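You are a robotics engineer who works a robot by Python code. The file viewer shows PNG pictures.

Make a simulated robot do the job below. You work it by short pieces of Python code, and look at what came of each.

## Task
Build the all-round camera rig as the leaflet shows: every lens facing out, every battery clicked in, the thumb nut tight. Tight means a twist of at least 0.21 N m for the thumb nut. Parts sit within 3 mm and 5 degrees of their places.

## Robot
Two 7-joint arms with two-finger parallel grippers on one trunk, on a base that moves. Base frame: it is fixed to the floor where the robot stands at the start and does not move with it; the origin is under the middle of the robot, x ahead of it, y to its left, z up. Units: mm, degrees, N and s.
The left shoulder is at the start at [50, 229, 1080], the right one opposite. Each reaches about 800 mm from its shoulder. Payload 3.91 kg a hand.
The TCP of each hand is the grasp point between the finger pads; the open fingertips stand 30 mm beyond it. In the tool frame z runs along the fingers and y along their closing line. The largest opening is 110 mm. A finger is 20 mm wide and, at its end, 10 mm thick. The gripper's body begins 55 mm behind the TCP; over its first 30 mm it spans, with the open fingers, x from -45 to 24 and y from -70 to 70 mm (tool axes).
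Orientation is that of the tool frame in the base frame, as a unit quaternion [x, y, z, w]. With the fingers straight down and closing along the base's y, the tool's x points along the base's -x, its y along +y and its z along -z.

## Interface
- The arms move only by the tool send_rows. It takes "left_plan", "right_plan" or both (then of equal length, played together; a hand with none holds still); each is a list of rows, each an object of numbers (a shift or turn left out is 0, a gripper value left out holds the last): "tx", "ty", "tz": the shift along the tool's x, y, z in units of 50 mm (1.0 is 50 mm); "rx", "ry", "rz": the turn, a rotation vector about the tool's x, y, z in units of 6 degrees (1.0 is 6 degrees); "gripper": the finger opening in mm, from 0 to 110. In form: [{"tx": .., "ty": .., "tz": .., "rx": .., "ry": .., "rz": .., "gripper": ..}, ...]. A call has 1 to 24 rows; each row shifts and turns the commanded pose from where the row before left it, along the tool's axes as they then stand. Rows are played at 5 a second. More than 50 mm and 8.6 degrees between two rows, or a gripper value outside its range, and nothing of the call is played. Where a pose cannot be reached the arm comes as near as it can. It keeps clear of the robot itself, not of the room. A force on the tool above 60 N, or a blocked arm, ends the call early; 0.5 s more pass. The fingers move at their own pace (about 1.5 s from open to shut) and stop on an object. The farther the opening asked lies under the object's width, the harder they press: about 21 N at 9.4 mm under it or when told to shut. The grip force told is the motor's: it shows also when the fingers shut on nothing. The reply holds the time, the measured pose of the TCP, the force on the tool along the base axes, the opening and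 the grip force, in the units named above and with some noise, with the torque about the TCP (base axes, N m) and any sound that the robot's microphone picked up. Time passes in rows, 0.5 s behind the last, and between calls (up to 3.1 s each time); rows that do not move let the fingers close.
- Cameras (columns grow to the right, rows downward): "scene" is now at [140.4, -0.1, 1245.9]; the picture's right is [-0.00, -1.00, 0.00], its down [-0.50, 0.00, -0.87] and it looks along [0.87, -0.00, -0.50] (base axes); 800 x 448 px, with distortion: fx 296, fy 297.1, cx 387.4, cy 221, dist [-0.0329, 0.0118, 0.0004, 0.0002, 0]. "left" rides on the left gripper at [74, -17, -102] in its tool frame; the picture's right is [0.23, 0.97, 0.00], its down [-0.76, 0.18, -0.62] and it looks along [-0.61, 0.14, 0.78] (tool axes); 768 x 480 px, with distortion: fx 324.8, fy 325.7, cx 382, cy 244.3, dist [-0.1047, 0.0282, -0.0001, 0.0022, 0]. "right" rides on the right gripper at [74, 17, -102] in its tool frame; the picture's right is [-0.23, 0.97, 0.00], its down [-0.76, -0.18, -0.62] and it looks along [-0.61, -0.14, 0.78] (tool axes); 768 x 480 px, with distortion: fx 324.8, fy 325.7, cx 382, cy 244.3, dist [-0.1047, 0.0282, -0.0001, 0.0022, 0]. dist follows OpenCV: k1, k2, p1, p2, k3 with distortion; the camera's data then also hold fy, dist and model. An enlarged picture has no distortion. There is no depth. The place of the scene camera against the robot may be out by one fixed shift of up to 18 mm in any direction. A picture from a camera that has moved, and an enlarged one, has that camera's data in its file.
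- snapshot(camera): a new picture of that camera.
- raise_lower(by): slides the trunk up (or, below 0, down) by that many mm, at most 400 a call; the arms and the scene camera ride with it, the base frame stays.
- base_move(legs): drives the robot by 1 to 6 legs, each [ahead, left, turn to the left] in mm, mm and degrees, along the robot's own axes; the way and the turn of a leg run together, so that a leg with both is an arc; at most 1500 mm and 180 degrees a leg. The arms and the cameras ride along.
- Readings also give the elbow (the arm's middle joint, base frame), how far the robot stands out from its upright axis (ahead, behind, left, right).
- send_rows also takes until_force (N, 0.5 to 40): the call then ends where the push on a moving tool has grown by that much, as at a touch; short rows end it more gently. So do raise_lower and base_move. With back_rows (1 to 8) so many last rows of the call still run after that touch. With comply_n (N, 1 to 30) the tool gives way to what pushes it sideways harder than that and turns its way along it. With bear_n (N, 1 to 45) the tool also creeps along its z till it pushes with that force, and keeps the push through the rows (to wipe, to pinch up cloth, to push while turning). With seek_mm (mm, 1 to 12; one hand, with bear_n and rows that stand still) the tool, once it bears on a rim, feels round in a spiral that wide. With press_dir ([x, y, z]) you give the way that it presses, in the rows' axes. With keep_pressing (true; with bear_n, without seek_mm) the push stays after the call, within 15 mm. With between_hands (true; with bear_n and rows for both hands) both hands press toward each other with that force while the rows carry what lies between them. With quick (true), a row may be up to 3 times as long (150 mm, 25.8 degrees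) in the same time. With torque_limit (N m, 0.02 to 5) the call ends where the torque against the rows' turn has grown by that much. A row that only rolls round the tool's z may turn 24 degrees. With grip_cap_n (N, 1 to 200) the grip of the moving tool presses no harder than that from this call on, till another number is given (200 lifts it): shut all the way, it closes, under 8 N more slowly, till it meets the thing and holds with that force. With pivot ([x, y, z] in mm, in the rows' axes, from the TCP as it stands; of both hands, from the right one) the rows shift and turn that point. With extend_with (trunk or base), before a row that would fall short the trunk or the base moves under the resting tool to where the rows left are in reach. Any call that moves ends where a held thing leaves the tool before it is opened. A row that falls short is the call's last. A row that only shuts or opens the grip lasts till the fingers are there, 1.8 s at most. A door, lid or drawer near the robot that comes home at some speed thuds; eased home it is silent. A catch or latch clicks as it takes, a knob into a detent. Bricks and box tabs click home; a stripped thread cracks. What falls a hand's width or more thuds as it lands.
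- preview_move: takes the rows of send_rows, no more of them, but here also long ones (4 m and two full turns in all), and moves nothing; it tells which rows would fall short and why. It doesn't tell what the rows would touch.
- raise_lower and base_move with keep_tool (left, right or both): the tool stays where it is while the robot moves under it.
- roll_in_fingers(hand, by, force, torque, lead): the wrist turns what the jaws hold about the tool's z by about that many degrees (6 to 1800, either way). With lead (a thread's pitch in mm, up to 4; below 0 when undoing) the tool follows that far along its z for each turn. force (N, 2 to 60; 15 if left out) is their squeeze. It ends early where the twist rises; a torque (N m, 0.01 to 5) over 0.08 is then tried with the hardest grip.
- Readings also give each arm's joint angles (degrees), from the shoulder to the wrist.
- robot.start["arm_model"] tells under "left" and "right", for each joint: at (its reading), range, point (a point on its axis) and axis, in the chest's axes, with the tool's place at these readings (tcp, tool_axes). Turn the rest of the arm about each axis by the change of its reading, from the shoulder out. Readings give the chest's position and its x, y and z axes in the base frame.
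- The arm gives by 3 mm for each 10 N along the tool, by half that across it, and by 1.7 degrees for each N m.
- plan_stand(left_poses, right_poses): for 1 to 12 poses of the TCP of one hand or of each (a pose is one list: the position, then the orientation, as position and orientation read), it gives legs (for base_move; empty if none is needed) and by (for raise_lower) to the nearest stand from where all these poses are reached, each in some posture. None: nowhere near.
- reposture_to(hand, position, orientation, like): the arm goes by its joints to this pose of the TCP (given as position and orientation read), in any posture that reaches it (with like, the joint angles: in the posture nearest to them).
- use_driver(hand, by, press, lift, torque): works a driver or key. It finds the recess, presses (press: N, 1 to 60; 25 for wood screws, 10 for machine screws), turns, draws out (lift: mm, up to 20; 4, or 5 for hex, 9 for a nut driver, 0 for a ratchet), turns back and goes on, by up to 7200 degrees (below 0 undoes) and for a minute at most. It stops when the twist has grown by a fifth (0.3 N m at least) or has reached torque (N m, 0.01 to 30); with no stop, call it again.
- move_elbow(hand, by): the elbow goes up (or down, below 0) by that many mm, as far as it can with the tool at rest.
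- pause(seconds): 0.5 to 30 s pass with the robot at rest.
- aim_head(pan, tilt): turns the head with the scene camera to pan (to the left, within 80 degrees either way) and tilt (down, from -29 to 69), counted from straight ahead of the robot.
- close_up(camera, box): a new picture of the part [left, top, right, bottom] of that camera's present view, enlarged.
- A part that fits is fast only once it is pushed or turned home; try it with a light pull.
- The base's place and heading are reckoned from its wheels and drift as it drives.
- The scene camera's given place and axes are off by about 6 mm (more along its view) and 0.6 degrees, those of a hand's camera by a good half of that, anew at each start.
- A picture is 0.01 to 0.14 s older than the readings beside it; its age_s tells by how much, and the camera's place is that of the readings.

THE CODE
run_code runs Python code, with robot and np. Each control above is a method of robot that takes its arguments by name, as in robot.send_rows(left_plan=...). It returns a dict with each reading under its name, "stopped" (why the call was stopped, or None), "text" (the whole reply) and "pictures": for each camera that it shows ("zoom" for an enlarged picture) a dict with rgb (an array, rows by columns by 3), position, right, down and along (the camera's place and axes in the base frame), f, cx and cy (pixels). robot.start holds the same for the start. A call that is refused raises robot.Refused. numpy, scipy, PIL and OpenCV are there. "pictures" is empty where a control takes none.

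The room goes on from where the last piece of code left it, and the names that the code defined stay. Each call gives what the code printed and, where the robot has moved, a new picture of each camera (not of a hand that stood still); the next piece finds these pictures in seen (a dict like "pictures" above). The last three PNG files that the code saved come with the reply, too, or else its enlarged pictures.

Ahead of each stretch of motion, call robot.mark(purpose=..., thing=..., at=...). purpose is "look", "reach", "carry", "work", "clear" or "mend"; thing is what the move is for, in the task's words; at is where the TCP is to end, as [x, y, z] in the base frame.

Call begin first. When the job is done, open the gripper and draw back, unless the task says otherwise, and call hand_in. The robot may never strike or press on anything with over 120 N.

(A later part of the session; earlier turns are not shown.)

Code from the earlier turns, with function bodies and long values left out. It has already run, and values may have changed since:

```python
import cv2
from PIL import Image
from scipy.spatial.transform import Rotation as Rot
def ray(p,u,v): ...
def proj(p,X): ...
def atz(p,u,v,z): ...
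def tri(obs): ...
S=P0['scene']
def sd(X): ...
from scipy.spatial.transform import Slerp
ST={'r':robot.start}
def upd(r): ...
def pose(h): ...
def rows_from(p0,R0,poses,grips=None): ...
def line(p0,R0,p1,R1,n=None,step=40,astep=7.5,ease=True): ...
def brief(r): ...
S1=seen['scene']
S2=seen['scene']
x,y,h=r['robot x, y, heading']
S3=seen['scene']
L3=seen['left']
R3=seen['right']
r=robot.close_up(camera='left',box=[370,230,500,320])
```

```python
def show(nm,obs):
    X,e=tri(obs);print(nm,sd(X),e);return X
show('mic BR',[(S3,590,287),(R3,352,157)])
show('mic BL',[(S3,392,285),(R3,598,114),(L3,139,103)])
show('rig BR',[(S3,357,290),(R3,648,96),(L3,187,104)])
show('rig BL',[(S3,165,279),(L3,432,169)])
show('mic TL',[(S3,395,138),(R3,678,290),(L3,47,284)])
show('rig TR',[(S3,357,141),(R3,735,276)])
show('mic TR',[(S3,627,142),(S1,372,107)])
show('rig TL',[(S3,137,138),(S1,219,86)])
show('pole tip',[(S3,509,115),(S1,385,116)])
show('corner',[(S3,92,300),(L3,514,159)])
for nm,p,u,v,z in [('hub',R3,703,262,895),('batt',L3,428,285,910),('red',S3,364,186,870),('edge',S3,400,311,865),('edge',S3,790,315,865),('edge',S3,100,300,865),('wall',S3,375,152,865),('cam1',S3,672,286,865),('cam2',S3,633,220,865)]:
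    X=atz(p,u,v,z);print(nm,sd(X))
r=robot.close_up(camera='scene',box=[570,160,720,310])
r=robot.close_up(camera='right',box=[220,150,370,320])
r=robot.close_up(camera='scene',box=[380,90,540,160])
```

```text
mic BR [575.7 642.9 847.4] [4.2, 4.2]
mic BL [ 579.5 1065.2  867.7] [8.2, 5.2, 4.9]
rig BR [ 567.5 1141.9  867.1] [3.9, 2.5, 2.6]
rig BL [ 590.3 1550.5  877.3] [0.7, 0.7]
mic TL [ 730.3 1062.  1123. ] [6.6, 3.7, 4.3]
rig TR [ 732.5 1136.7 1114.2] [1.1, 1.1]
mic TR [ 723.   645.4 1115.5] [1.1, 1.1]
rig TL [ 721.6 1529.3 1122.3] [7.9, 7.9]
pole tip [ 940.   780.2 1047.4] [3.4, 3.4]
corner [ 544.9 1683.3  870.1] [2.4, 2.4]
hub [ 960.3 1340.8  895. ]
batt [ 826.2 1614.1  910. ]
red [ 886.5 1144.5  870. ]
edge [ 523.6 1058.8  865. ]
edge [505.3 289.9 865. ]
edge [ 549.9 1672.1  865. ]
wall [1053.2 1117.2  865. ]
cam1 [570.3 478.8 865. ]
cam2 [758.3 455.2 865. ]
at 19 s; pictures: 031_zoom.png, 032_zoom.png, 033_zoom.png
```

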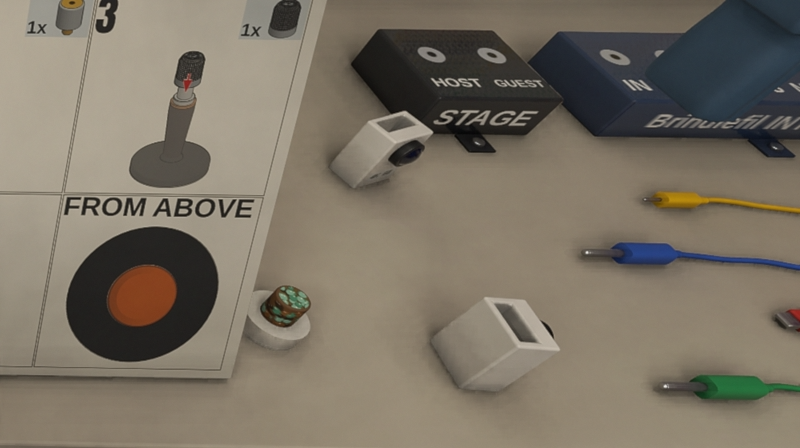

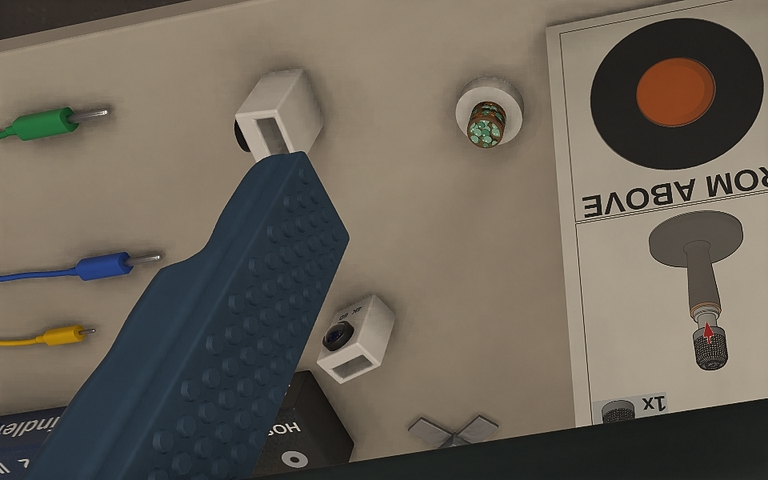

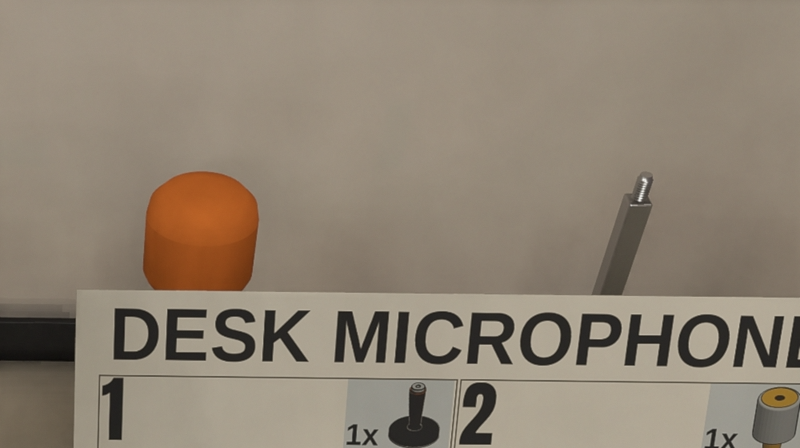

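```python
th=np.radians(-41.25);n=np.array([np.cos(th),np.sin(th),0]);s=np.array([-np.sin(th),np.cos(th),0])
def chest():
    r=ST['r'];return np.array(r['chest position']),np.array(r['chest axes'])
c,CA=chest();print(CA)
x,y,h=ST['r']['robot x, y, heading']
Rh=Rot.from_euler('z',h,degrees=True);O=np.array([x,y,0.])
def rb(p): return O+Rh.apply(p)
DOWN=Rot.from_quat([0,1,0,0])
pr,Rr=pose('right')
for zz in (950,865,780):
  for tilt in (40,):
    Q=Rh*Rot.from_euler('y',tilt,degrees=True)*DOWN
    ps=[(rb([400,-100,1100]),Rh*DOWN),(rb([330,0,zz]),Q)]+[(rb([330-15*i,0,zz]),Q) for i in range(1,22)]
    t=robot.preview_move(right_plan=rows_from(pr,Rr,ps))
    print(zz,tilt,Q.apply([0,0,1]),t['text'])
```

```text
[[ 0.8 -0.6 -0. ]
 [ 0.6  0.8 -0. ]
 [ 0.   0.   1. ]]
950 40 [-0.5  0.4 -0.8] right hand would fall short: row 16, 17, 18, 19, 20, 21, 22, 23 (row 16: the arm would meet the robot's body; short by 16.0 mm and 0.0 degrees; no clear posture reaches the last pose from here; it does with the base -141.0 mm ahead and 141.0 to the left; with extend_with the robot looks for a place from which the rows are in reach)
865 40 [-0.5  0.4 -0.8] right hand would fall short: row 16, 17, 18, 19, 20, 21, 22, 23 (row 16: the arm would meet the robot's body; short by 16.0 mm and 0.0 degrees; no clear posture reaches the last pose from here; it does with the base -141.0 mm ahead and 141.0 to the left; with extend_with the robot looks for a place from which the rows are in reach)
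780 40 [-0.5  0.4 -0.8] right hand would fall short: row 12, 13, 14, 15, 16, 17, 18, 19, 20, 21, 22, 23 (row 12: the arm would meet the robot's body; short by 12.0 mm and 0.0 degrees; no clear posture reaches the last pose from here; it does with the base -200.0 mm ahead and 0.0 to the left; with extend_with the robot looks for a place from which the rows are in reach)
at 19 s; pictures: scene
```

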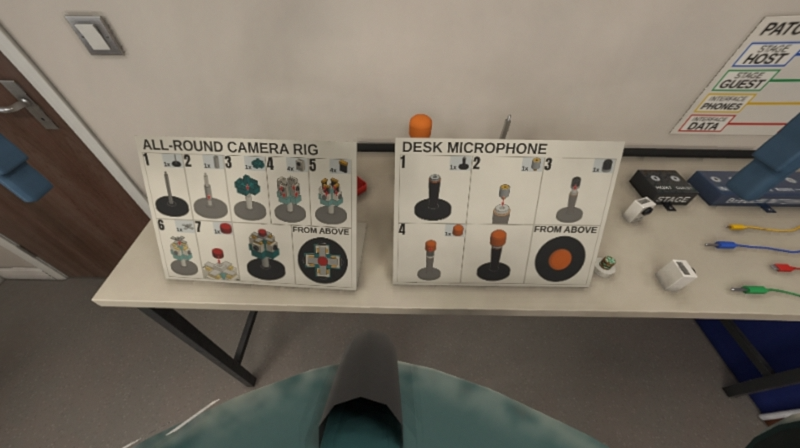

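```python
import re
def probe(yy,zz,tilt=60,roll=0):
    Q=Rh*Rot.from_euler('y',tilt,degrees=True)*DOWN*Rot.from_euler('z',roll,degrees=True)
    ps=[(rb([400,-100,1100]),Rh*DOWN),(rb([330,yy,zz]),Q)]+[(rb([330-15*i,yy,zz]),Q) for i in range(1,22)]
    t=robot.preview_move(right_plan=rows_from(pr,Rr,ps,[0]*len(ps)))['text']
    m=re.search(r'\(row (\d+): ([^;]*); short by ([\d.]+)',t)
    if not m: return t
    k=int(m.group(1));return (330-15*(k-2)+float(m.group(3)),k,m.group(2)[:40])
for zz in (1150,1050,950,900,865,830,800,770):
    print(zz,[probe(yy,zz,45) for yy in (0,-60,-120)])
```

```text
1150 [(162.0, 14, "the arm would meet the robot's body"), (162.0, 14, "the arm would meet the robot's body"), (162.0, 14, "the arm would meet the robot's body")]
1050 [(138.0, 16, "the arm would meet the robot's body"), (138.0, 16, "the arm would meet the robot's body"), (138.0, 16, "the arm would meet the robot's body")]
950 [(138.0, 16, "the arm would meet the robot's body"), (138.0, 16, "the arm would meet the robot's body"), (138.0, 16, "the arm would meet the robot's body")]
900 [(138.0, 16, "the arm would meet the robot's body"), (138.0, 16, "the arm would meet the robot's body"), (138.0, 16, "the arm would meet the robot's body")]
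865 [(138.0, 16, "the arm would meet the robot's body"), (138.0, 16, "the arm would meet the robot's body"), (138.0, 16, "the arm would meet the robot's body")]
830 [(126.0, 16, "the arm would meet the robot's body"), (127.0, 16, "the arm would meet the robot's body"), (127.0, 16, "the arm would meet the robot's body")]
800 [(194.0, 12, "the arm would meet the robot's body"), (194.0, 12, "the arm would meet the robot's body"), (194.0, 12, "the arm would meet the robot's body")]
770 [(195.0, 12, "the arm would meet the robot's body"), (194.0, 12, "the arm would meet the robot's body"), (194.0, 12, "the arm would meet the robot's body")]
at 19 s; pictures: scene
```

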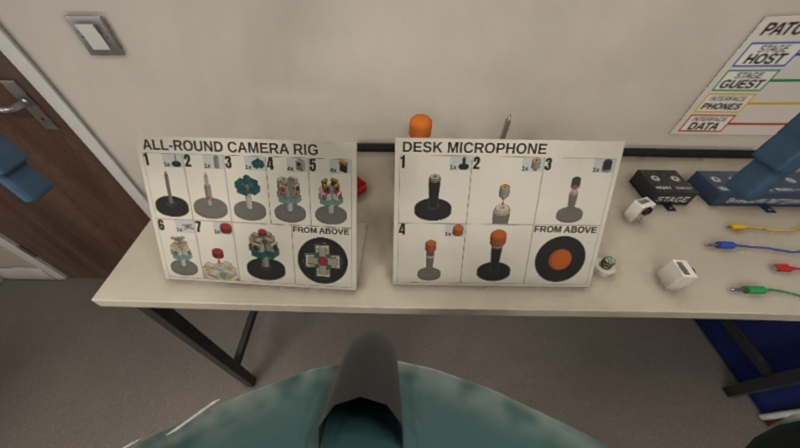

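```python
print('robot',sd(O),h)
for nm,p,u,v,z in [('edge',S3,400,311,865),('edge',S3,790,315,865),('edge',S3,100,300,865),('edgeR',R3,450,104,865),('edgeR',R3,100,181,865),('edgeL',L3,300,103,865),('wall',S3,375,152,865),('hub',R3,703,262,895),('batt',L3,428,285,910),('red',S3,364,186,870),('leg',S3,252,384,0),('legL',L3,431,77,0),('legR',R3,636,17,0)]:
    X=atz(p,u,v,z);print(nm,sd(X))
X=show('pole tip',[(S3,509,115),(S1,385,116)])
X=show('mic TL',[(S3,395,138),(R3,678,290),(L3,47,284)])
X=show('rig TR',[(S3,357,141),(R3,735,276)])
r=robot.close_up(camera='scene',box=[60,270,400,400])
```

```text
robot [ 104.7 1089.7    0. ] -40.1
edge [ 489.1 1075.1  865. ]
edge [495.6 306.  865. ]
edge [ 495.7 1688.9  865. ]
edgeR [488.1 838.2 865. ]
edgeR [476.7 169.5 865. ]
edgeL [ 488.3 1336.3  865. ]
wall [1016.6 1150.6  865. ]
hub [ 916.5 1371.2  895. ]
batt [ 773.6 1639.9  910. ]
red [ 849.1 1172.5  870. ]
leg [ 542.1 1688.4    0. ]
legL [ 530.2 1675.4    0. ]
legR [ 552.7 1678.7    0. ]
pole tip [ 914.3  810.1 1047.4] [3.4, 3.4]
mic TL [ 695.6 1085.  1123. ] [6.6, 3.7, 4.3]
rig TR [ 695.5 1159.8 1114.2] [1.1, 1.1]
at 19 s; pictures: 063_zoom.png
```

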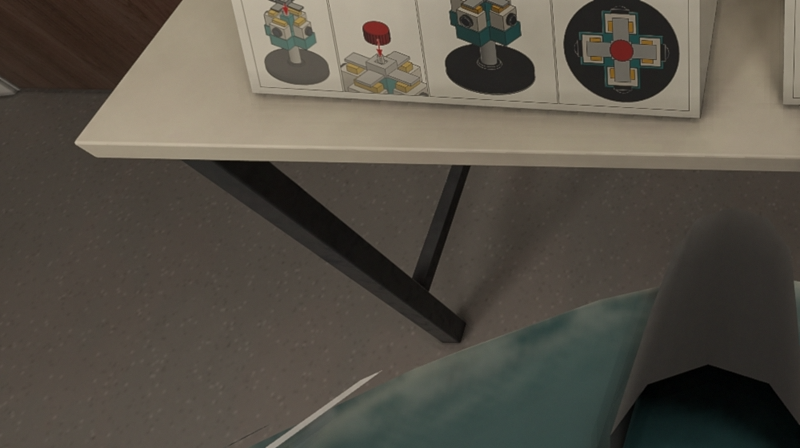

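```python
def W(d,ss,z): return n*d+s*ss+np.array([0,0,z])
def base():
    x,y,h=ST['r']['robot x, y, heading'];return np.array([x,y,0.]),h
def leg_to(d,ss,hd=np.degrees(th)):
    O,h=base();dh=hd-h
    v=Rot.from_euler('z',-(h+dh/2),degrees=True).apply(W(d,ss,0)-O)
    return [float(v[0]),float(v[1]),float(dh)]
lg=leg_to(322,1280);print(lg)
robot.mark(purpose='reach',thing='sleeve and hub behind the leaflet',at=W(622,1630,1285).tolist())
r=upd(robot.base_move(legs=[lg]));print(r['text']);print(sd(base()[0]))
```

```text
[219.17373991336294, 188.1492546650531, -1.1499999999999986]
t: 20.9
left_position: [1550.4, 811.2, 1284.9]
left_orientation: [0.355, 0.935, 0.001, 0.0]
left_wrist_force: [0.0, -0.2, -0.9]
left_ft_torque: [0.01, -0.03, 0.02]
left_opening: 110.1
left_finger_force: 0.0
left_joint angles: [141.8, 79.1, -105.3, 120.3, 117.8, -115.3, 46.3]
left_elbow: [1523.4, 1076.8, 1338.8]
right_position: [1077.8, 294.1, 1292.9]
right_orientation: [0.354, 0.935, 0.0, 0.001]
right_wrist_force: [-0.4, -0.5, 1.5]
right_ft_torque: [0.0, -0.04, -0.02]
right_opening: 109.8
right_finger_force: 0.2
right_joint angles: [155.3, 79.1, -117.4, 120.8, -59.8, 115.3, -134.3]
right_elbow: [812.2, 289.7, 1345.7]
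trunk travel left (down, up): [-501.0, 2.0]
robot x, y, heading: [1094.5, 749.8, -41.4]
stands out: [347.0, 295.0, 593.0, 596.0]
chest position: [1093.3, 749.2, 1280.9]
chest axes: [[0.7489, -0.6626, 0.0009], [0.6626, 0.7489, 0.0007], [-0.0011, 0.0001, 1.0]]
head pan, tilt: [0.1, 48.0]
[ 328.5 1285.4    0. ]
at 21 s; pictures: scene, right, left
```

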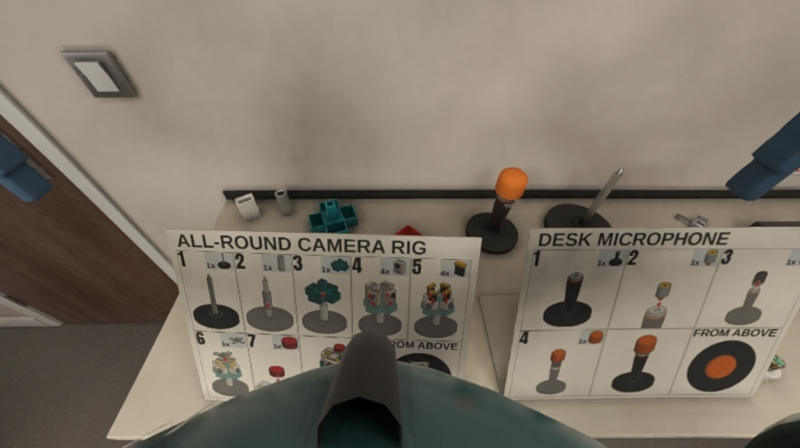

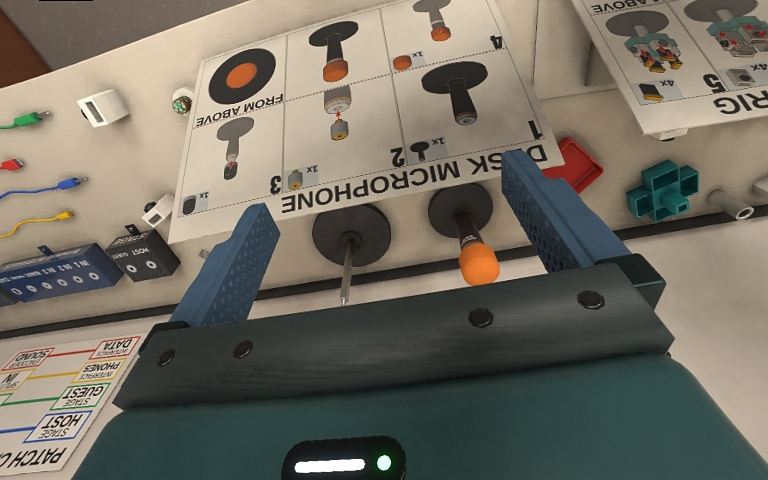

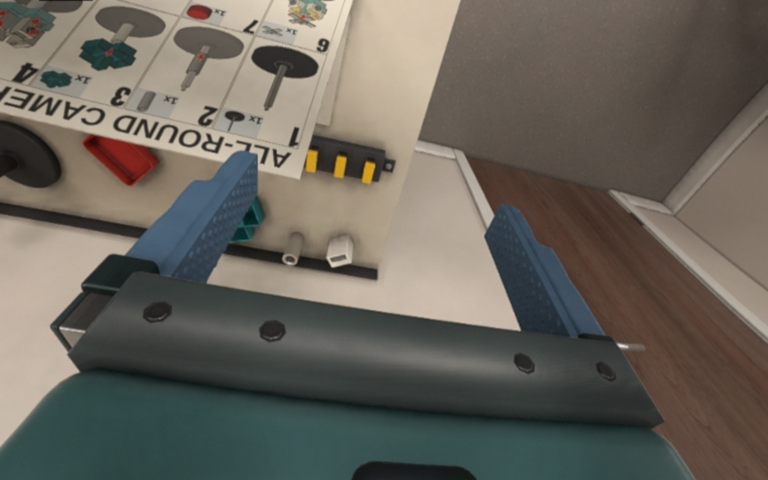

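```python
S4=seen['scene'];L4=seen['left'];R4=seen['right']
def zoom(cam,box):
    r=robot.close_up(camera=cam,box=[int(b) for b in box]);return r['pictures']['zoom']
Z1=zoom('scene',[225,170,365,250]);Z2=zoom('left',[230,120,420,285]);Z3=zoom('right',[530,110,768,250])
```

```text
at 21 s; pictures: 066_zoom.png, 067_zoom.png, 068_zoom.png
```

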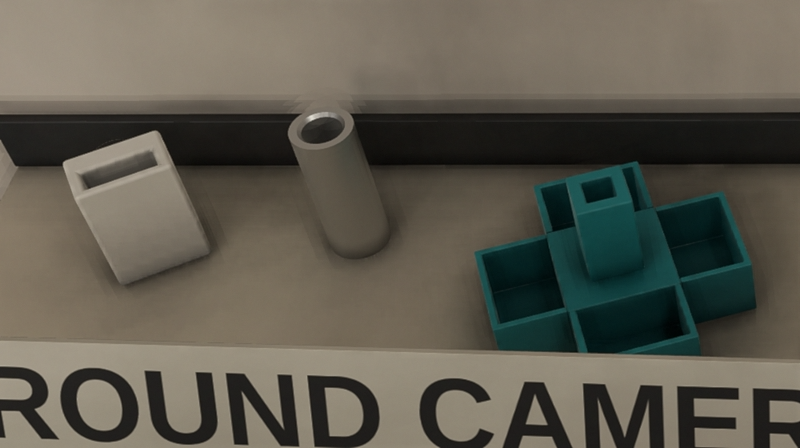

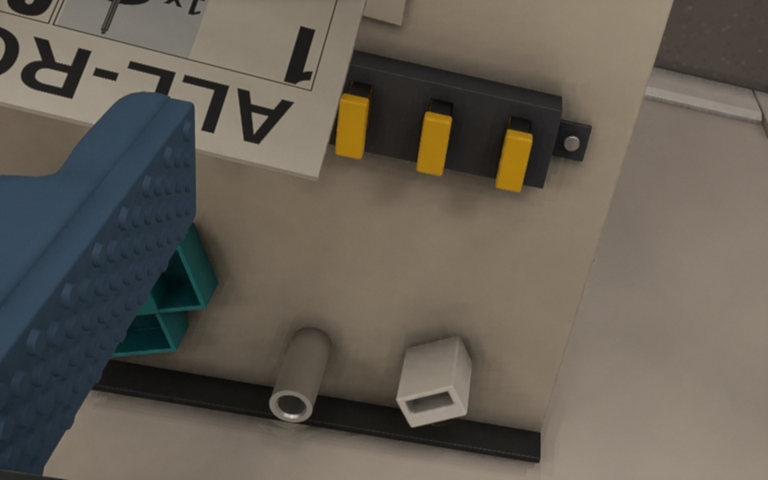

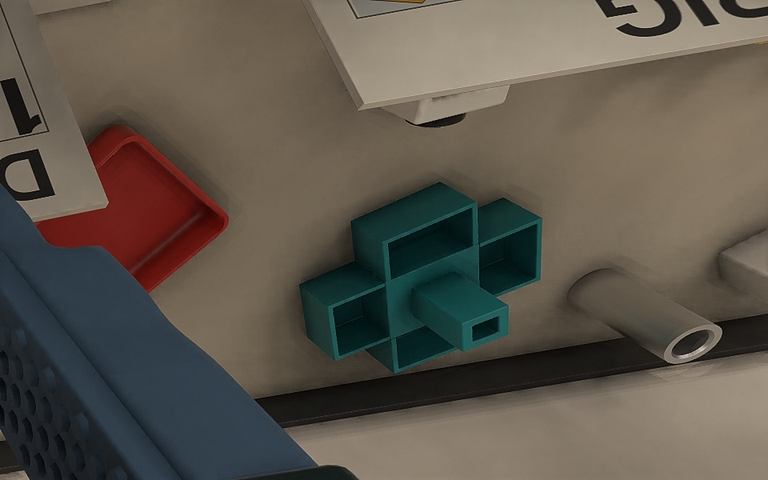

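```python
Z4=zoom('scene',[520,150,660,240]);Z5=zoom('right',[280,190,420,315]);Z6=zoom('left',[50,110,190,200])
```

```text
at 21 s; pictures: 069_zoom.png, 070_zoom.png, 071_zoom.png
```

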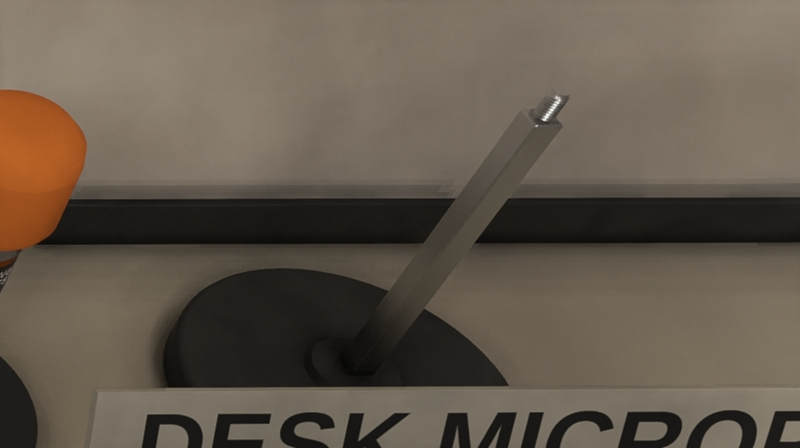

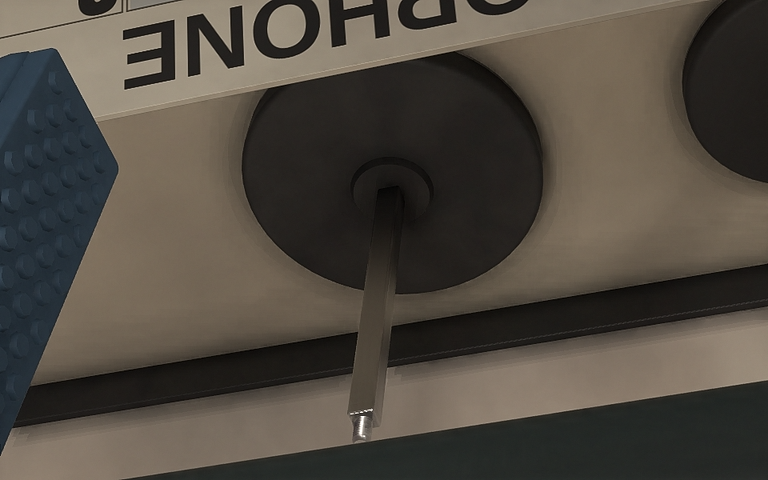

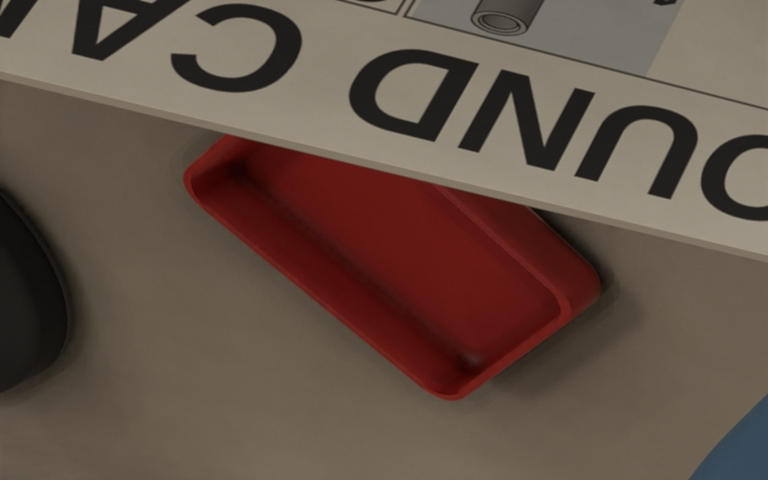

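```python
print({k:v for k,v in Z1.items() if k!='rgb'})
show('sleeve top',[(Z1,321,128),(Z2,291,405),(Z3,693,343)])
show('sleeve top LR',[(Z2,291,405),(Z3,693,343)])
show('hub top',[(Z1,598,188),(Z3,485,328)])
for nm,a,b in [('hub top c1',(568,177),(508,336)),('hub top c2',(620,166),(464,351)),('hub top c3',(633,201),(462,322)),('hub top c4',(581,212),(507,305)),
   ('pocket',(475,252),(541,281)),('pocket',(494,329),(541,219)),('pocket',(722,192),(335,360)),('pocket',(751,263),(332,305)),('pocket',(638,162),(394,373))]:
    show(nm,[(Z1,*a),(Z3,*b)])
show('cam3 c',[(Z1,63,163),(Z2,466,414)]);show('cam3 c',[(Z1,158,130),(Z2,411,428)]);show('cam3 c',[(Z1,173,162),(Z2,397,400)]);show('cam3 c',[(Z1,76,197),(Z2,452,384)])
show('pole top',[(Z4,546,117),(Z5,361,421)])
show('pole foot',[(Z4,360,360),(Z5,391,194)])
for u,v in [(352,126),(434,143),(514,160)]: print('batt',sd(atz(Z2,u,v,915)))
show('batt3',[(Z2,514,160),(L3,426.5,287)])
show('rigTL',[(S4,166,230),(Z2,318,179)])
show('rigTR',[(S4,481,238),(Z3,359,110)])
show('micTL',[(S4,532,229),(Z3,107,208)])
show('mic top',[(S4,512,175),(R4,481,272)])
show('cam4 top',[(Z3,417,124),(R3,0,0)]) if 0 else None
print('cam4',sd(atz(Z3,417,124,925)),sd(atz(Z3,505,102,925)))
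print('edge',sd(atz(S4,108,437,865)),sd(atz(R4,100,52,865)),sd(atz(R4,0,79,865)))
print('wall',sd(atz(Z1,400,163,865)),sd(atz(Z2,540,432,865)),sd(atz(Z5,600,290,865)))
```

```text
{'position': array([1187.2,  666.9, 1414.3]), 'right': array([-0.7, -0.8, -0. ]), 'down': array([-0.6,  0.5, -0.7]), 'along': array([ 0.5, -0.4, -0.7]), 'f': 1647.2, 'cx': 918.7, 'cy': 285.7, 'age_s': 0.043}
sleeve top [ 985.5 1538.6  928.6] [4.6, 2.3, 2.7]
sleeve top LR [ 986.7 1536.1  928.3] [0.2, 0.2]
hub top [ 954.8 1420.   919.2] [0.6, 0.6]
hub top c1 [ 962.1 1433.9  920.2] [0.5, 0.5]
hub top c2 [ 968.7 1412.3  919.8] [0.1, 0.1]
hub top c3 [ 945.9 1403.9  920.2] [0.6, 0.6]
hub top c4 [ 938.2 1424.7  921.4] [0.7, 0.7]
pocket [ 958.7 1481.8  877.4] [0.8, 0.8]
pocket [ 912.2 1465.3  877.4] [0.1, 0.1]
pocket [ 998.6 1374.5  873.7] [0.3, 0.3]
pocket [ 947.8 1357.2  879. ] [0.9, 0.9]
pocket [1018.2 1415.7  874.8] [0.0, 0.0]
cam3 c [ 970.1 1651.8  923.5] [1.9, 1.9]
cam3 c [ 990.8 1617.1  923.8] [2.0, 2.0]
cam3 c [ 969.6 1604.5  923.1] [0.9, 0.9]
cam3 c [ 946.9 1638.2  924.3] [0.7, 0.7]
pole top [ 941.1  787.6 1018.1] [3.0, 3.0]
pole foot [933.1 794.2 866.1] [6.1, 6.1]
batt [ 785.6 1556.3  915. ]
batt [ 785.5 1601.5  915. ]
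batt [ 785.7 1646.8  915. ]
batt3 [ 798.1 1647.9  890.4] [0.7, 0.7]
rigTL [ 702.7 1574.1 1123.2] [1.8, 1.8]
rigTR [ 691.  1162.  1114.3] [1.7, 1.7]
micTL [ 706.1 1090.4 1114.9] [1.3, 1.3]
mic top [ 928.6 1023.7 1020.7] [4.7, 4.7]
cam4 [ 804.  1334.3  925. ] [ 802.  1374.1  925. ]
edge [ 506.  1712.4  865. ] [490.7 522.6 865. ] [480.9 334.8 865. ]
wall [1028.2 1532.6  865. ] [1030.9 1715.3  865. ] [1022.4  891.   865. ]
at 21 s; pictures: none, as the robot has not moved
```

```python
AM=robot.start['arm_model']
def fk_local(h,q):
    m=AM[h];T=np.eye(4);pts=[];axs=[]
    for i in range(7):
        p=np.array(m['point'][i]);a=np.array(m['axis'][i]);a=a/np.linalg.norm(a)
        pts.append(T[:3,:3]@p+T[:3,3]);axs.append(T[:3,:3]@a)
        Rm=Rot.from_rotvec(a*np.radians(q[i]-m['at'][i])).as_matrix()
        Ti=np.eye(4);Ti[:3,:3]=Rm;Ti[:3,3]=p-Rm@p;T=T@Ti
    tcp=T[:3,:3]@np.array(m['tcp'])+T[:3,3];Rt=T[:3,:3]@np.array(m['tool_axes']).T
    return np.array(pts),np.array(axs),tcp,Rt
def fk(h,q,c=None,CA=None):
    if c is None: c,CA=chest()
    pts,axs,tcp,Rt=fk_local(h,q)
    return pts@CA.T+c if False else (CA@pts.T).T+c,(CA@axs.T).T,CA@tcp+c,CA@Rt
r=ST['r']
for h in('left','right'):
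    c,CA=chest()
    for M,nm in((CA,'asis'),(CA.T,'T')):
        pts,axs,tcp,Rt=fk(h,r[h+'_joint angles'],c,M);print(h,nm,tcp,r[h+'_position'],pts[3],r[h+'_elbow'])
def overlay(p,items,fn,scale=2):
    im=cv2.resize(np.ascontiguousarray(p['rgb']),None,fx=scale,fy=scale,interpolation=cv2.INTER_CUBIC)
    for X,col in items:
        X=np.atleast_2d(X);ok=((X-p['position'])@p['along'])>20
        for u,v in proj(p,X[ok]) if ok.any() else []:
            if abs(u)<3000 and abs(v)<3000: cv2.circle(im,(int((u+.5)*scale),int((v+.5)*scale)),1,col,-1)
    Image.fromarray(im).save(fn)
def silh(p,C,rad):
    w=C-p['position'];D=np.linalg.norm(w);w=w/D;a=np.cross(w,[0,0,1]);a/=np.linalg.norm(a);b=np.cross(w,a)
    t=np.linspace(0,2*np.pi,90)[:,None];k=rad*np.sqrt(1-rad**2/D**2)
    return C-w*rad**2/D+k*(np.cos(t)*a+np.sin(t)*b)
c0=np.array([-0.1,-0.7,1080.5])
for p,q,fn in((S,robot.start['left_joint angles'],'o1.png'),(S2,[142.3,79.1,-105.7,120.3,117.9,-115.3,46.2],'o2.png')):
    pts,axs,tcp,Rt=fk('left',q,c0,np.eye(3))
    it=[(silh(p,pts[5],50),(255,0,0)),(silh(p,pts[3],50),(255,255,0)),(silh(p,(pts[3]+pts[5])/2,40),(0,255,0)),(silh(p,tcp-Rt[:,2]*125,45),(0,255,255)),(silh(p,tcp+Rt@[74,-17,-102],25),(255,0,255))]
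    box=np.array([[x,y,z] for x in np.linspace(-45,24,20) for y in(-70,70) for z in(-55,-85)]+[[x,y,z] for x in(-45,24) for y in np.linspace(-70,70,40) for z in(-55,-85)])
    it.append((tcp+box@Rt.T,(255,255,255)))
    overlay(p,it,fn)
```

```text
left asis [1086.5 1209.3 1284.8] [1550.4, 811.2, 1284.9] [ 818.8 1213.6 1338.6] [1523.4, 1076.8, 1338.8]
left T [1549.1  812.  1285.6] [1550.4, 811.2, 1284.9] [1520.7 1078.3 1339.1] [1523.4, 1076.8, 1338.8]
right asis [1542.4  677.7 1293. ] [1077.8, 294.1, 1292.9] [1512.1  412.  1346. ] [812.2, 289.7, 1345.7]
right T [1077.1  294.7 1293.4] [1077.8, 294.1, 1292.9] [ 809.5  292.5 1345.9] [812.2, 289.7, 1345.7]
at 21 s; pictures: o1.png, o2.png
```

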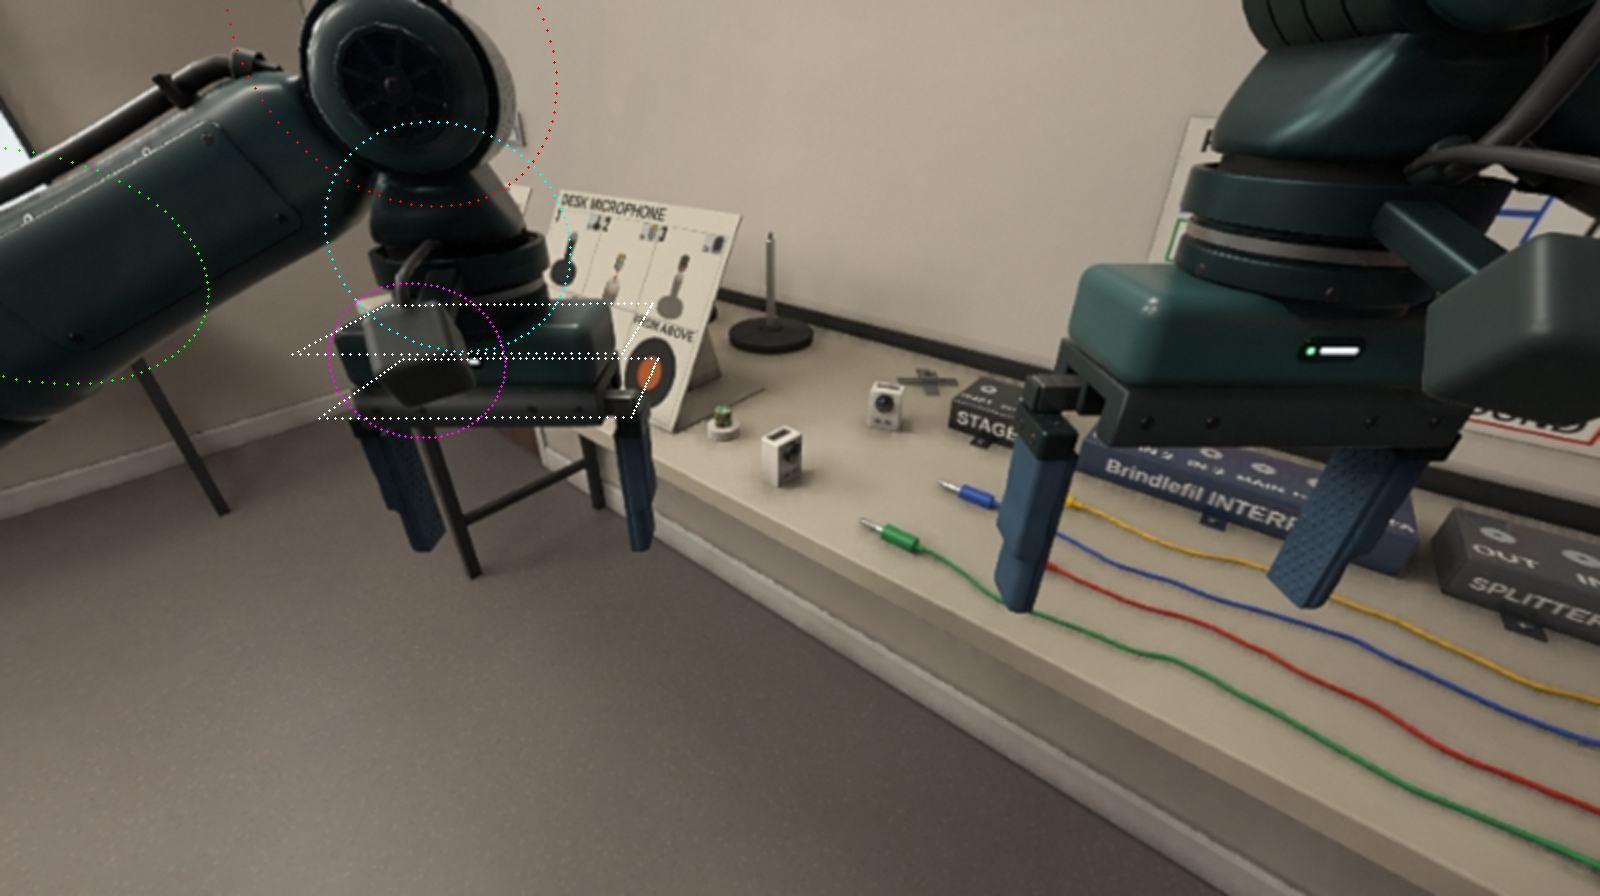

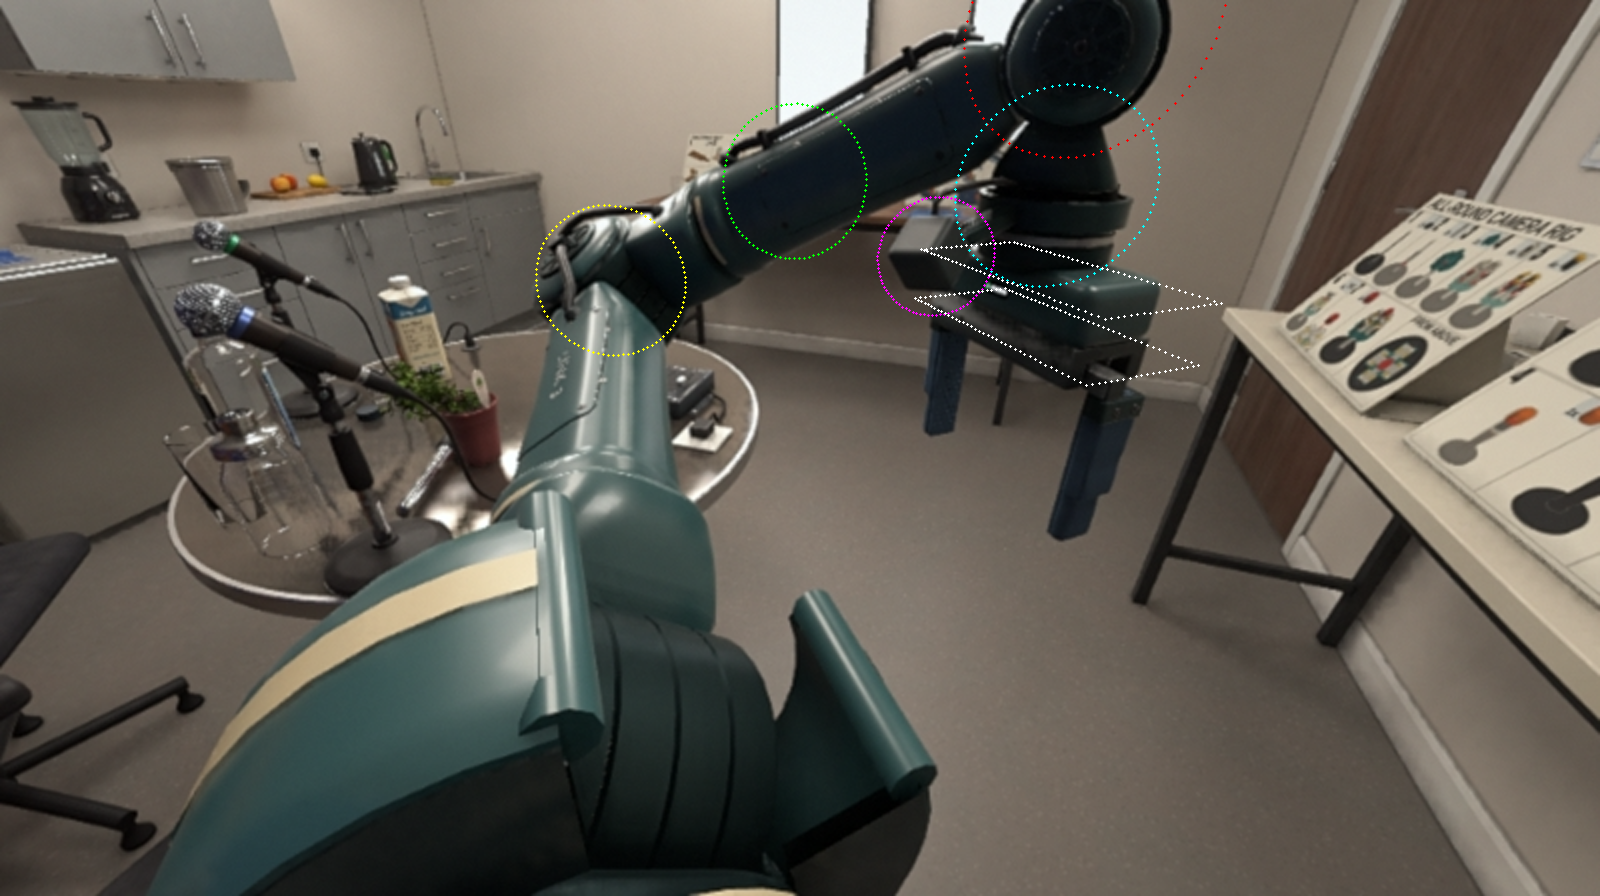

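```python
def chest():
    r=ST['r'];return np.array(r['chest position']),np.array(r['chest axes']).T
O,h=base();Rh=Rot.from_euler('z',h,degrees=True)
def probe_side(xx,zz):
    # right hand pointing down and inward (+y), moving inward
    Q=Rh*Rot.from_euler('x',45,degrees=True)*Rot.from_euler('z',90,degrees=True)*DOWN
    pr,Rr=pose('right')
    ps=[(rb([300,-400,1100]),Rh*DOWN),(rb([xx,-330,zz]),Q)]+[(rb([xx,-330+15*i,zz]),Q) for i in range(1,22)]
    t=robot.preview_move(right_plan=rows_from(pr,Rr,ps,[0]*len(ps)))['text']
    m=re.search(r'\(row (\d+): ([^;]*); short by ([\d.]+)',t)
    if not m: return t[:20]
    k=int(m.group(1));return (-330+15*(k-2)-float(m.group(3)),k,m.group(2)[:28])
for zz in (950,865,830,780):
    print(zz,[probe_side(xx,zz) for xx in (160,120,60,0,-80)])
```

```text
950 [(-499.0, 2, 'joint 7 at its end (1 is at '), (-520.0, 2, 'joint 7 at its end (1 is at '), (-562.0, 2, 'joint 7 at its end (1 is at '), (-605.0, 2, 'joint 7 at its end (1 is at '), (-665.0, 2, 'joint 7 at its end (1 is at ')]
865 [(-552.0, 2, 'joint 7 at its end (1 is at '), (-570.0, 2, 'joint 7 at its end (1 is at '), (-603.0, 2, 'joint 7 at its end (1 is at '), (-641.0, 2, 'joint 7 at its end (1 is at '), (-697.0, 2, 'joint 7 at its end (1 is at ')]
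830 [(-575.0, 2, 'joint 7 at its end (1 is at '), (-592.0, 2, 'joint 7 at its end (1 is at '), (-623.0, 2, 'joint 7 at its end (1 is at '), (-659.0, 2, 'joint 7 at its end (1 is at '), (-712.0, 2, 'joint 7 at its end (1 is at ')]
780 [(-607.0, 2, 'joint 7 at its end (1 is at '), (-625.0, 2, 'joint 7 at its end (1 is at '), (-653.0, 2, 'joint 7 at its end (1 is at '), (-686.0, 2, 'joint 7 at its end (1 is at '), (-735.0, 2, 'joint 7 at its end (1 is at ')]
at 21 s; pictures: scene
```

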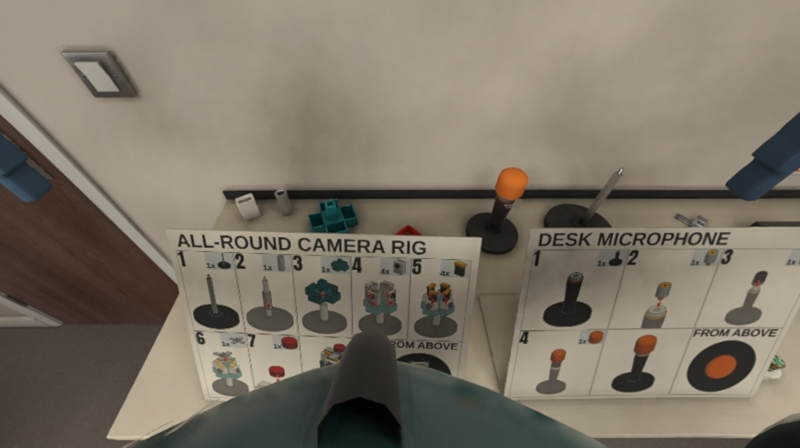

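```python
def probe_side(xx,zz,yaw=-90):
    Q=Rh*Rot.from_euler('x',45,degrees=True)*Rot.from_euler('z',yaw,degrees=True)*DOWN
    pr,Rr=pose('right')
    ps=[(rb([300,-400,1100]),Rh*Rot.from_euler('z',-45,degrees=True)*DOWN),(rb([xx,-330,zz]),Q)]+[(rb([xx,-330+15*i,zz]),Q) for i in range(1,22)]
    t=robot.preview_move(right_plan=rows_from(pr,Rr,ps,[0]*len(ps)))['text']
    m=re.search(r'\(row (\d+): ([^;]*); short by ([\d.]+)',t)
    if not m: return t[:20]
    k=int(m.group(1));return (-330+15*(k-2)-float(m.group(3)),k,m.group(2)[:28])
for zz in (950,865,830,780):
    print(zz,[probe_side(xx,zz) for xx in (160,120,60,0,-80)])
```

```text
950 [(-194.0, 12, 'the arm would meet the robot'), (-194.0, 12, 'the arm would meet the robot'), (-210.0, 11, 'joint 4 at its end (1 is at '), (-196.0, 12, 'joint 4 at its end (1 is at '), (-302.0, 5, 'joint 2, 3 at its end (1 is ')]
865 [(-194.0, 12, 'the arm would meet the robot'), (-194.0, 12, 'the arm would meet the robot'), (-194.0, 12, 'the arm would meet the robot'), (-337.0, 2, 'joint 3, 7 at its end (1 is '), (-387.0, 2, 'joint 2, 3 at its end (1 is ')]
830 [(-184.0, 12, 'the arm would meet the robot'), (-185.0, 12, 'the arm would meet the robot'), (-335.0, 2, 'joint 3, 7 at its end (1 is '), (-361.0, 2, 'joint 3, 7 at its end (1 is '), (-402.0, 2, 'joint 3, 7 at its end (1 is ')]
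780 [(-228.0, 10, 'the arm would meet the robot'), (-228.0, 10, 'the arm would meet the robot'), (-227.0, 10, 'the arm would meet the robot'), (-396.0, 2, 'joint 3, 7 at its end (1 is '), (-435.0, 2, 'joint 3, 7 at its end (1 is ')]
at 21 s; pictures: scene
```

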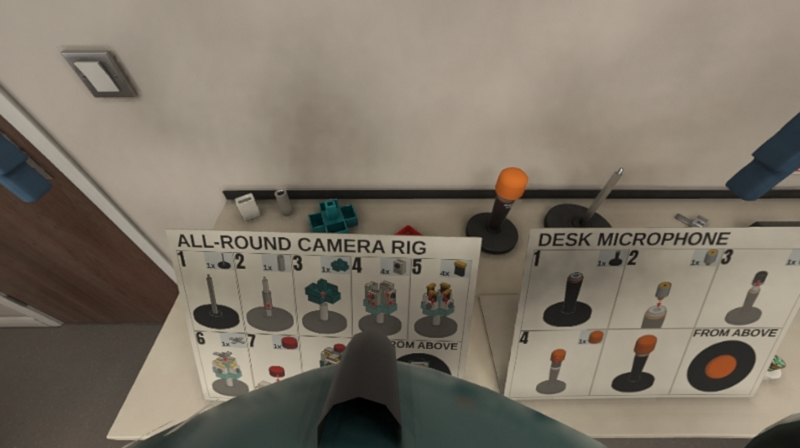

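```python
from scipy.interpolate import PchipInterpolator
from scipy.spatial.transform import RotationSpline
def ori(yaw=0,tilt=0,roll=0):
    # yaw 0: hand camera toward the robot; tilt>0: fingers lean away from the hand camera
    return Rot.from_euler('z',np.degrees(th)+yaw,degrees=True)*Rot.from_euler('y',-tilt,degrees=True)*Rot.from_euler('x',roll,degrees=True)*DOWN
def path(h,wps,step=42,astep=7.5,nmin=2,start=None,ease=0.6):
    p0,R0=start if start is not None else pose(h)
    P=[p0]+[np.array(w[0],float) for w in wps];Q=[R0]+[w[1] for w in wps]
    seg=[max(np.linalg.norm(P[i+1]-P[i])/step,np.degrees((Q[i].inv()*Q[i+1]).magnitude())/astep,1e-3) for i in range(len(P)-1)]
    T=np.r_[0,np.cumsum(seg)]
    f=PchipInterpolator(T,np.array(P));sl=Slerp(T,Rot.concatenate(Q))
    N=max(nmin,int(np.ceil(T[-1])))
    while True:
        u=np.arange(1,N+1)/N
        if N>=4:
            v=np.ones(N);v[0]=ease;v[-1]=ease*0.8;u=np.cumsum(v)/v.sum()
        t=np.minimum(u*T[-1],T[-1]);ps=[(f(x),sl(x)) for x in t]
        pp=[p0]+[a for a,b in ps];qq=[R0]+[b for a,b in ps]
        if max(np.linalg.norm(pp[i+1]-pp[i]) for i in range(N))<=min(49,step*1.17) and max(np.degrees((qq[i].inv()*qq[i+1]).magnitude()) for i in range(N))<=min(8.4,astep*1.12): return ps
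        N+=1
def ik(h,q,p,Q,c,CA,elbow_z=None,it=40):
    q=np.array(q,float);rg=np.array(AM[h]['range'])
    for k in range(it):
        pts,axs,tcp,Rt=fk(h,q,c,CA)
        e=np.r_[p-tcp,200*Rot.from_matrix(Q.as_matrix()@Rt.T).as_rotvec()]
        J=np.array([np.r_[np.cross(axs[i],tcp-pts[i]),200*axs[i]] for i in range(7)]).T
        if elbow_z is not None:
            Je=np.array([np.cross(axs[i],pts[3]-pts[i])[2] if i<3 else 0 for i in range(7)])
            J=np.vstack([J,0.1*Je]);e=np.r_[e,0.1*(elbow_z-pts[3][2])]
        w=np.ones(7)
        for _ in range(3):
            Jw=J*w;dq=w*(Jw.T@np.linalg.solve(Jw@Jw.T+25*np.eye(len(e)),e));dq=np.degrees(dq)
            bad=((q>=rg[:,1]-.01)&(dq>0))|((q<=rg[:,0]+.01)&(dq<0))
            if not bad.any():break
            w[bad]=0
        m=np.abs(dq).max()
        if m>10:dq*=10/m
        q=np.clip(q+dq,rg[:,0],rg[:,1])
        if m<.01:break
    pts,axs,tcp,Rt=fk(h,q,c,CA)
    return q,np.linalg.norm(p-tcp)
def SD(X):
    X=np.atleast_2d(X);return np.stack([X@n,X@s,X[:,2]],1)
OFF=np.zeros(3)  # odometry shift of the room in (d,s,z)
def grid(a,b,c_,n1=25,n2=12):
    a,b,c_=map(np.array,(a,b,c_));return np.array([a+(b-a)*u+(c_-a)*v for u in np.linspace(0,1,n1) for v in np.linspace(0,1,n2)])
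from scipy.spatial import cKDTree
OBS={'rigleaf':grid((700,1160,1122),(700,1577,1122),(545,1160,855),60,30),'micleaf':grid((704,675,1120),(704,1092,1120),(548,675,855),60,30),
 'mic':np.array([(928+28*np.cos(a),1024+28*np.sin(a),z) for a in np.linspace(0,6.3,16) for z in np.linspace(860,1065,15)])}
def trees(): return {k:cKDTree(v) for k,v in OBS.items()}
TR=trees();WALL=1040
def spheres(h,pts,tcp,Rt):
    sp=[]
    for u in np.linspace(0.3,1,6): sp.append(('upper',pts[1]+(pts[3]-pts[1])*u,50))
    for u in np.linspace(0,1,14): sp.append(('fore',pts[3]+(pts[5]-pts[3])*u,42))
    for z in(-100,-130,-160): sp.append(('wrist',tcp+Rt@[0,0,z],40))
    for x in(-35,14):
        for y in(-60,-30,0,30,60):
            for z in(-65,-100): sp.append(('body',tcp+Rt@[x,y,z],12))
    sp.append(('cam',tcp+Rt@[80,-18 if h=='left' else 18,-110],27))
    sp.append(('tip',tcp+Rt@[0,0,20],15))
    return sp
def clear(h,q,c,CA):
    pts,axs,tcp,Rt=fk(h,q,c,CA);sp=spheres(h,pts,tcp,Rt)
    C=SD(np.array([x[1] for x in sp]))-OFF;rr=np.array([x[2] for x in sp]);best=(1e9,)
    for k,t in TR.items():
        dd=t.query(C)[0]-rr;i=dd.argmin()
        if dd[i]<best[0]:best=(round(dd[i]),k,sp[i][0])
    dd=WALL-C[:,0]-rr;i=dd.argmin()
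    return best,(round(dd[i]),sp[i][0]),SD(pts[3])[0]
def sim(h,ps,q=None,verbose=True,ez=None,cc=None):
    c,CA=cc if cc is not None else chest();q=np.array(ST['r'][h+'_joint angles']) if q is None else q
    for i,(p,Q) in enumerate(ps):
        q,e=ik(h,q,p,Q,c,CA,elbow_z=ez);b,w,el=clear(h,q,c,CA)
        if verbose: print(i,SD(p)[0].round(),'err',round(e,1),b,'wall',w,'elb',el.round(),q.round())
    return q
def status(h='left'):
    r=ST['r'];p,Q=pose(h);c,CA=chest();q=r[h+'_joint angles']
    e=(Rot.from_euler('z',-th)*Q*DOWN.inv()).as_euler('ZYX',degrees=True)
    print(h,'t',r['t'],'stopped',r['stopped'],'| tcp',SD(p)[0],'yaw,tilt,roll',np.round([e[0],-e[1],e[2]],2).tolist(),'open',r[h+'_opening'],'grip',r[h+'_finger_force'],'F',SD(np.array(r[h+'_wrist_force']))[0],'T',r[h+'_ft_torque'])
    print('   q',q,'clear',clear(h,q,c,CA),'chest',SD(c)[0])
    for ln in r['text'].split('\n'):
        if not re.match(r'(t|left_|right_|trunk travel|robot x|stands out|chest |head pan)[^:]*:',ln) and 'joints allow' not in ln: print('   >>',ln)
def run(h,ps,grip=None,**kw):
    p0,R0=pose(h);g=None
    if grip is not None: g=[grip]*len(ps) if np.isscalar(grip) else grip
    rows=rows_from(p0,R0,ps,g)
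    r=upd(robot.send_rows(**{h+'_plan':rows},**kw));status(h);return r
ps=path('left',[(W(790,1590,1245),ori(0,4)),(W(900,1548,1180),ori(0,14)),(W(965,1537,1030),ori(0,20)),(W(980,1537,940),ori(0,20))])
sim('left',ps)
print(robot.preview_move(left_plan=rows_from(*pose('left'),ps))['text'])
```

```text
0 [ 656. 1627. 1282.] err 0.0 (139, 'rigleaf', 'tip') wall (337, 'body') elb [ 447. 1808. 1351.] [ 139.   75. -107.  117.  115. -112.   45.]
1 [ 698. 1617. 1274.] err 0.0 (122, 'rigleaf', 'tip') wall (297, 'body') elb [ 472. 1797. 1367.] [ 136.   70. -108.  111.  113. -106.   42.]
2 [ 738. 1606. 1263.] err 0.0 (115, 'rigleaf', 'tip') wall (258, 'body') elb [ 498. 1783. 1378.] [ 132.   64. -110.  106.  110. -101.   41.]
3 [ 776. 1594. 1250.] err 0.0 (119, 'rigleaf', 'tip') wall (221, 'body') elb [ 524. 1767. 1385.] [ 128.   59. -111.  100.  109.  -96.   39.]
4 [ 814. 1581. 1235.] err 0.0 (134, 'rigleaf', 'tip') wall (186, 'body') elb [ 549. 1750. 1388.] [ 124.   54. -111.   94.  106.  -91.   38.]
5 [ 853. 1565. 1216.] err 0.0 (158, 'rigleaf', 'tip') wall (151, 'body') elb [ 573. 1732. 1385.] [ 120.   49. -111.   89.  104.  -85.   37.]
6 [ 887. 1552. 1193.] err 0.0 (155, 'rigleaf', 'cam') wall (121, 'body') elb [ 594. 1716. 1378.] [ 116.   44. -112.   84.  101.  -79.   37.]
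7 [ 911. 1545. 1166.] err 0.0 (140, 'rigleaf', 'cam') wall (100, 'body') elb [ 608. 1705. 1367.] [ 112.   42. -113.   81.   99.  -74.   37.]
8 [ 931. 1541. 1129.] err 0.0 (126, 'rigleaf', 'cam') wall (82, 'body') elb [ 622. 1694. 1351.] [ 108.   39. -114.   78.   96.  -68.   37.]
9 [ 948. 1539. 1087.] err 0.0 (119, 'rigleaf', 'cam') wall (66, 'body') elb [ 634. 1683. 1331.] [ 103.   37. -115.   74.   94.  -62.   37.]
10 [ 961. 1537. 1044.] err 0.0 (121, 'rigleaf', 'fore') wall (55, 'body') elb [ 644. 1673. 1309.] [  98.   35. -116.   70.   92.  -57.   37.]
11 [ 971. 1537. 1003.] err 0.0 (95, 'rigleaf', 'fore') wall (46, 'body') elb [ 652. 1660. 1285.] [  93.   32. -116.   65.   91.  -52.   36.]
12 [ 978. 1537.  961.] err 0.0 (68, 'rigleaf', 'fore') wall (39, 'body') elb [ 659. 1645. 1259.] [  87.   29. -116.   58.   91.  -48.   34.]
13 [ 980. 1537.  940.] err 0.0 (55, 'rigleaf', 'fore') wall (37, 'body') elb [ 661. 1637. 1245.] [  84.   27. -116.   54.   91.  -47.   32.]
every row is in reach
at 21 s; pictures: scene
```

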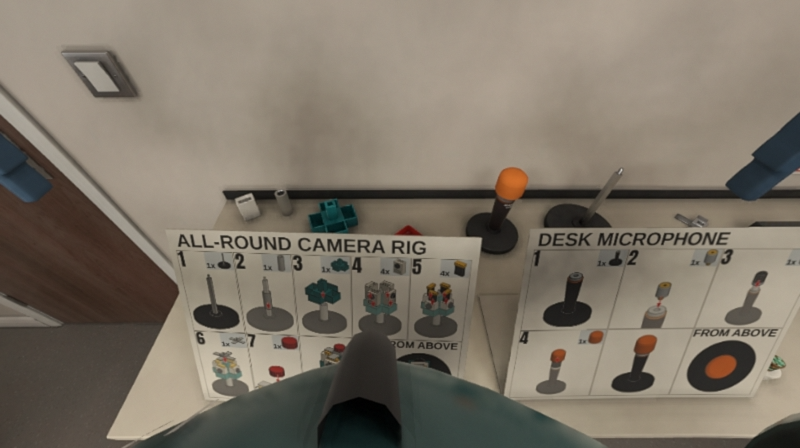

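```python
robot.mark(purpose='reach',thing='sleeve',at=W(985,1537,930).tolist())
r=run('left',path('left',[(W(820,1578,1228),ori(0,5))]),grip=90)
L5=robot.snapshot(camera='left')['pictures']['left']
```

```text
left t 22.6 stopped None | tcp [ 823.1 1579.2 1226.9] yaw,tilt,roll [0.09, 4.82, 0.22] open 89.8 grip 0.1 F [0.9 0.4 0. ] T [-0.01, 0.0, -0.04]
   q [122.5, 52.1, -110.8, 92.4, 106.5, -91.0, 37.7] clear ((136, 'rigleaf', 'tip'), (175, 'body'), array([ 559.6, 1746.6, 1384.8])) chest [ 330.7 1285.5 1280.5]
at 23 s; pictures: scene, left
```

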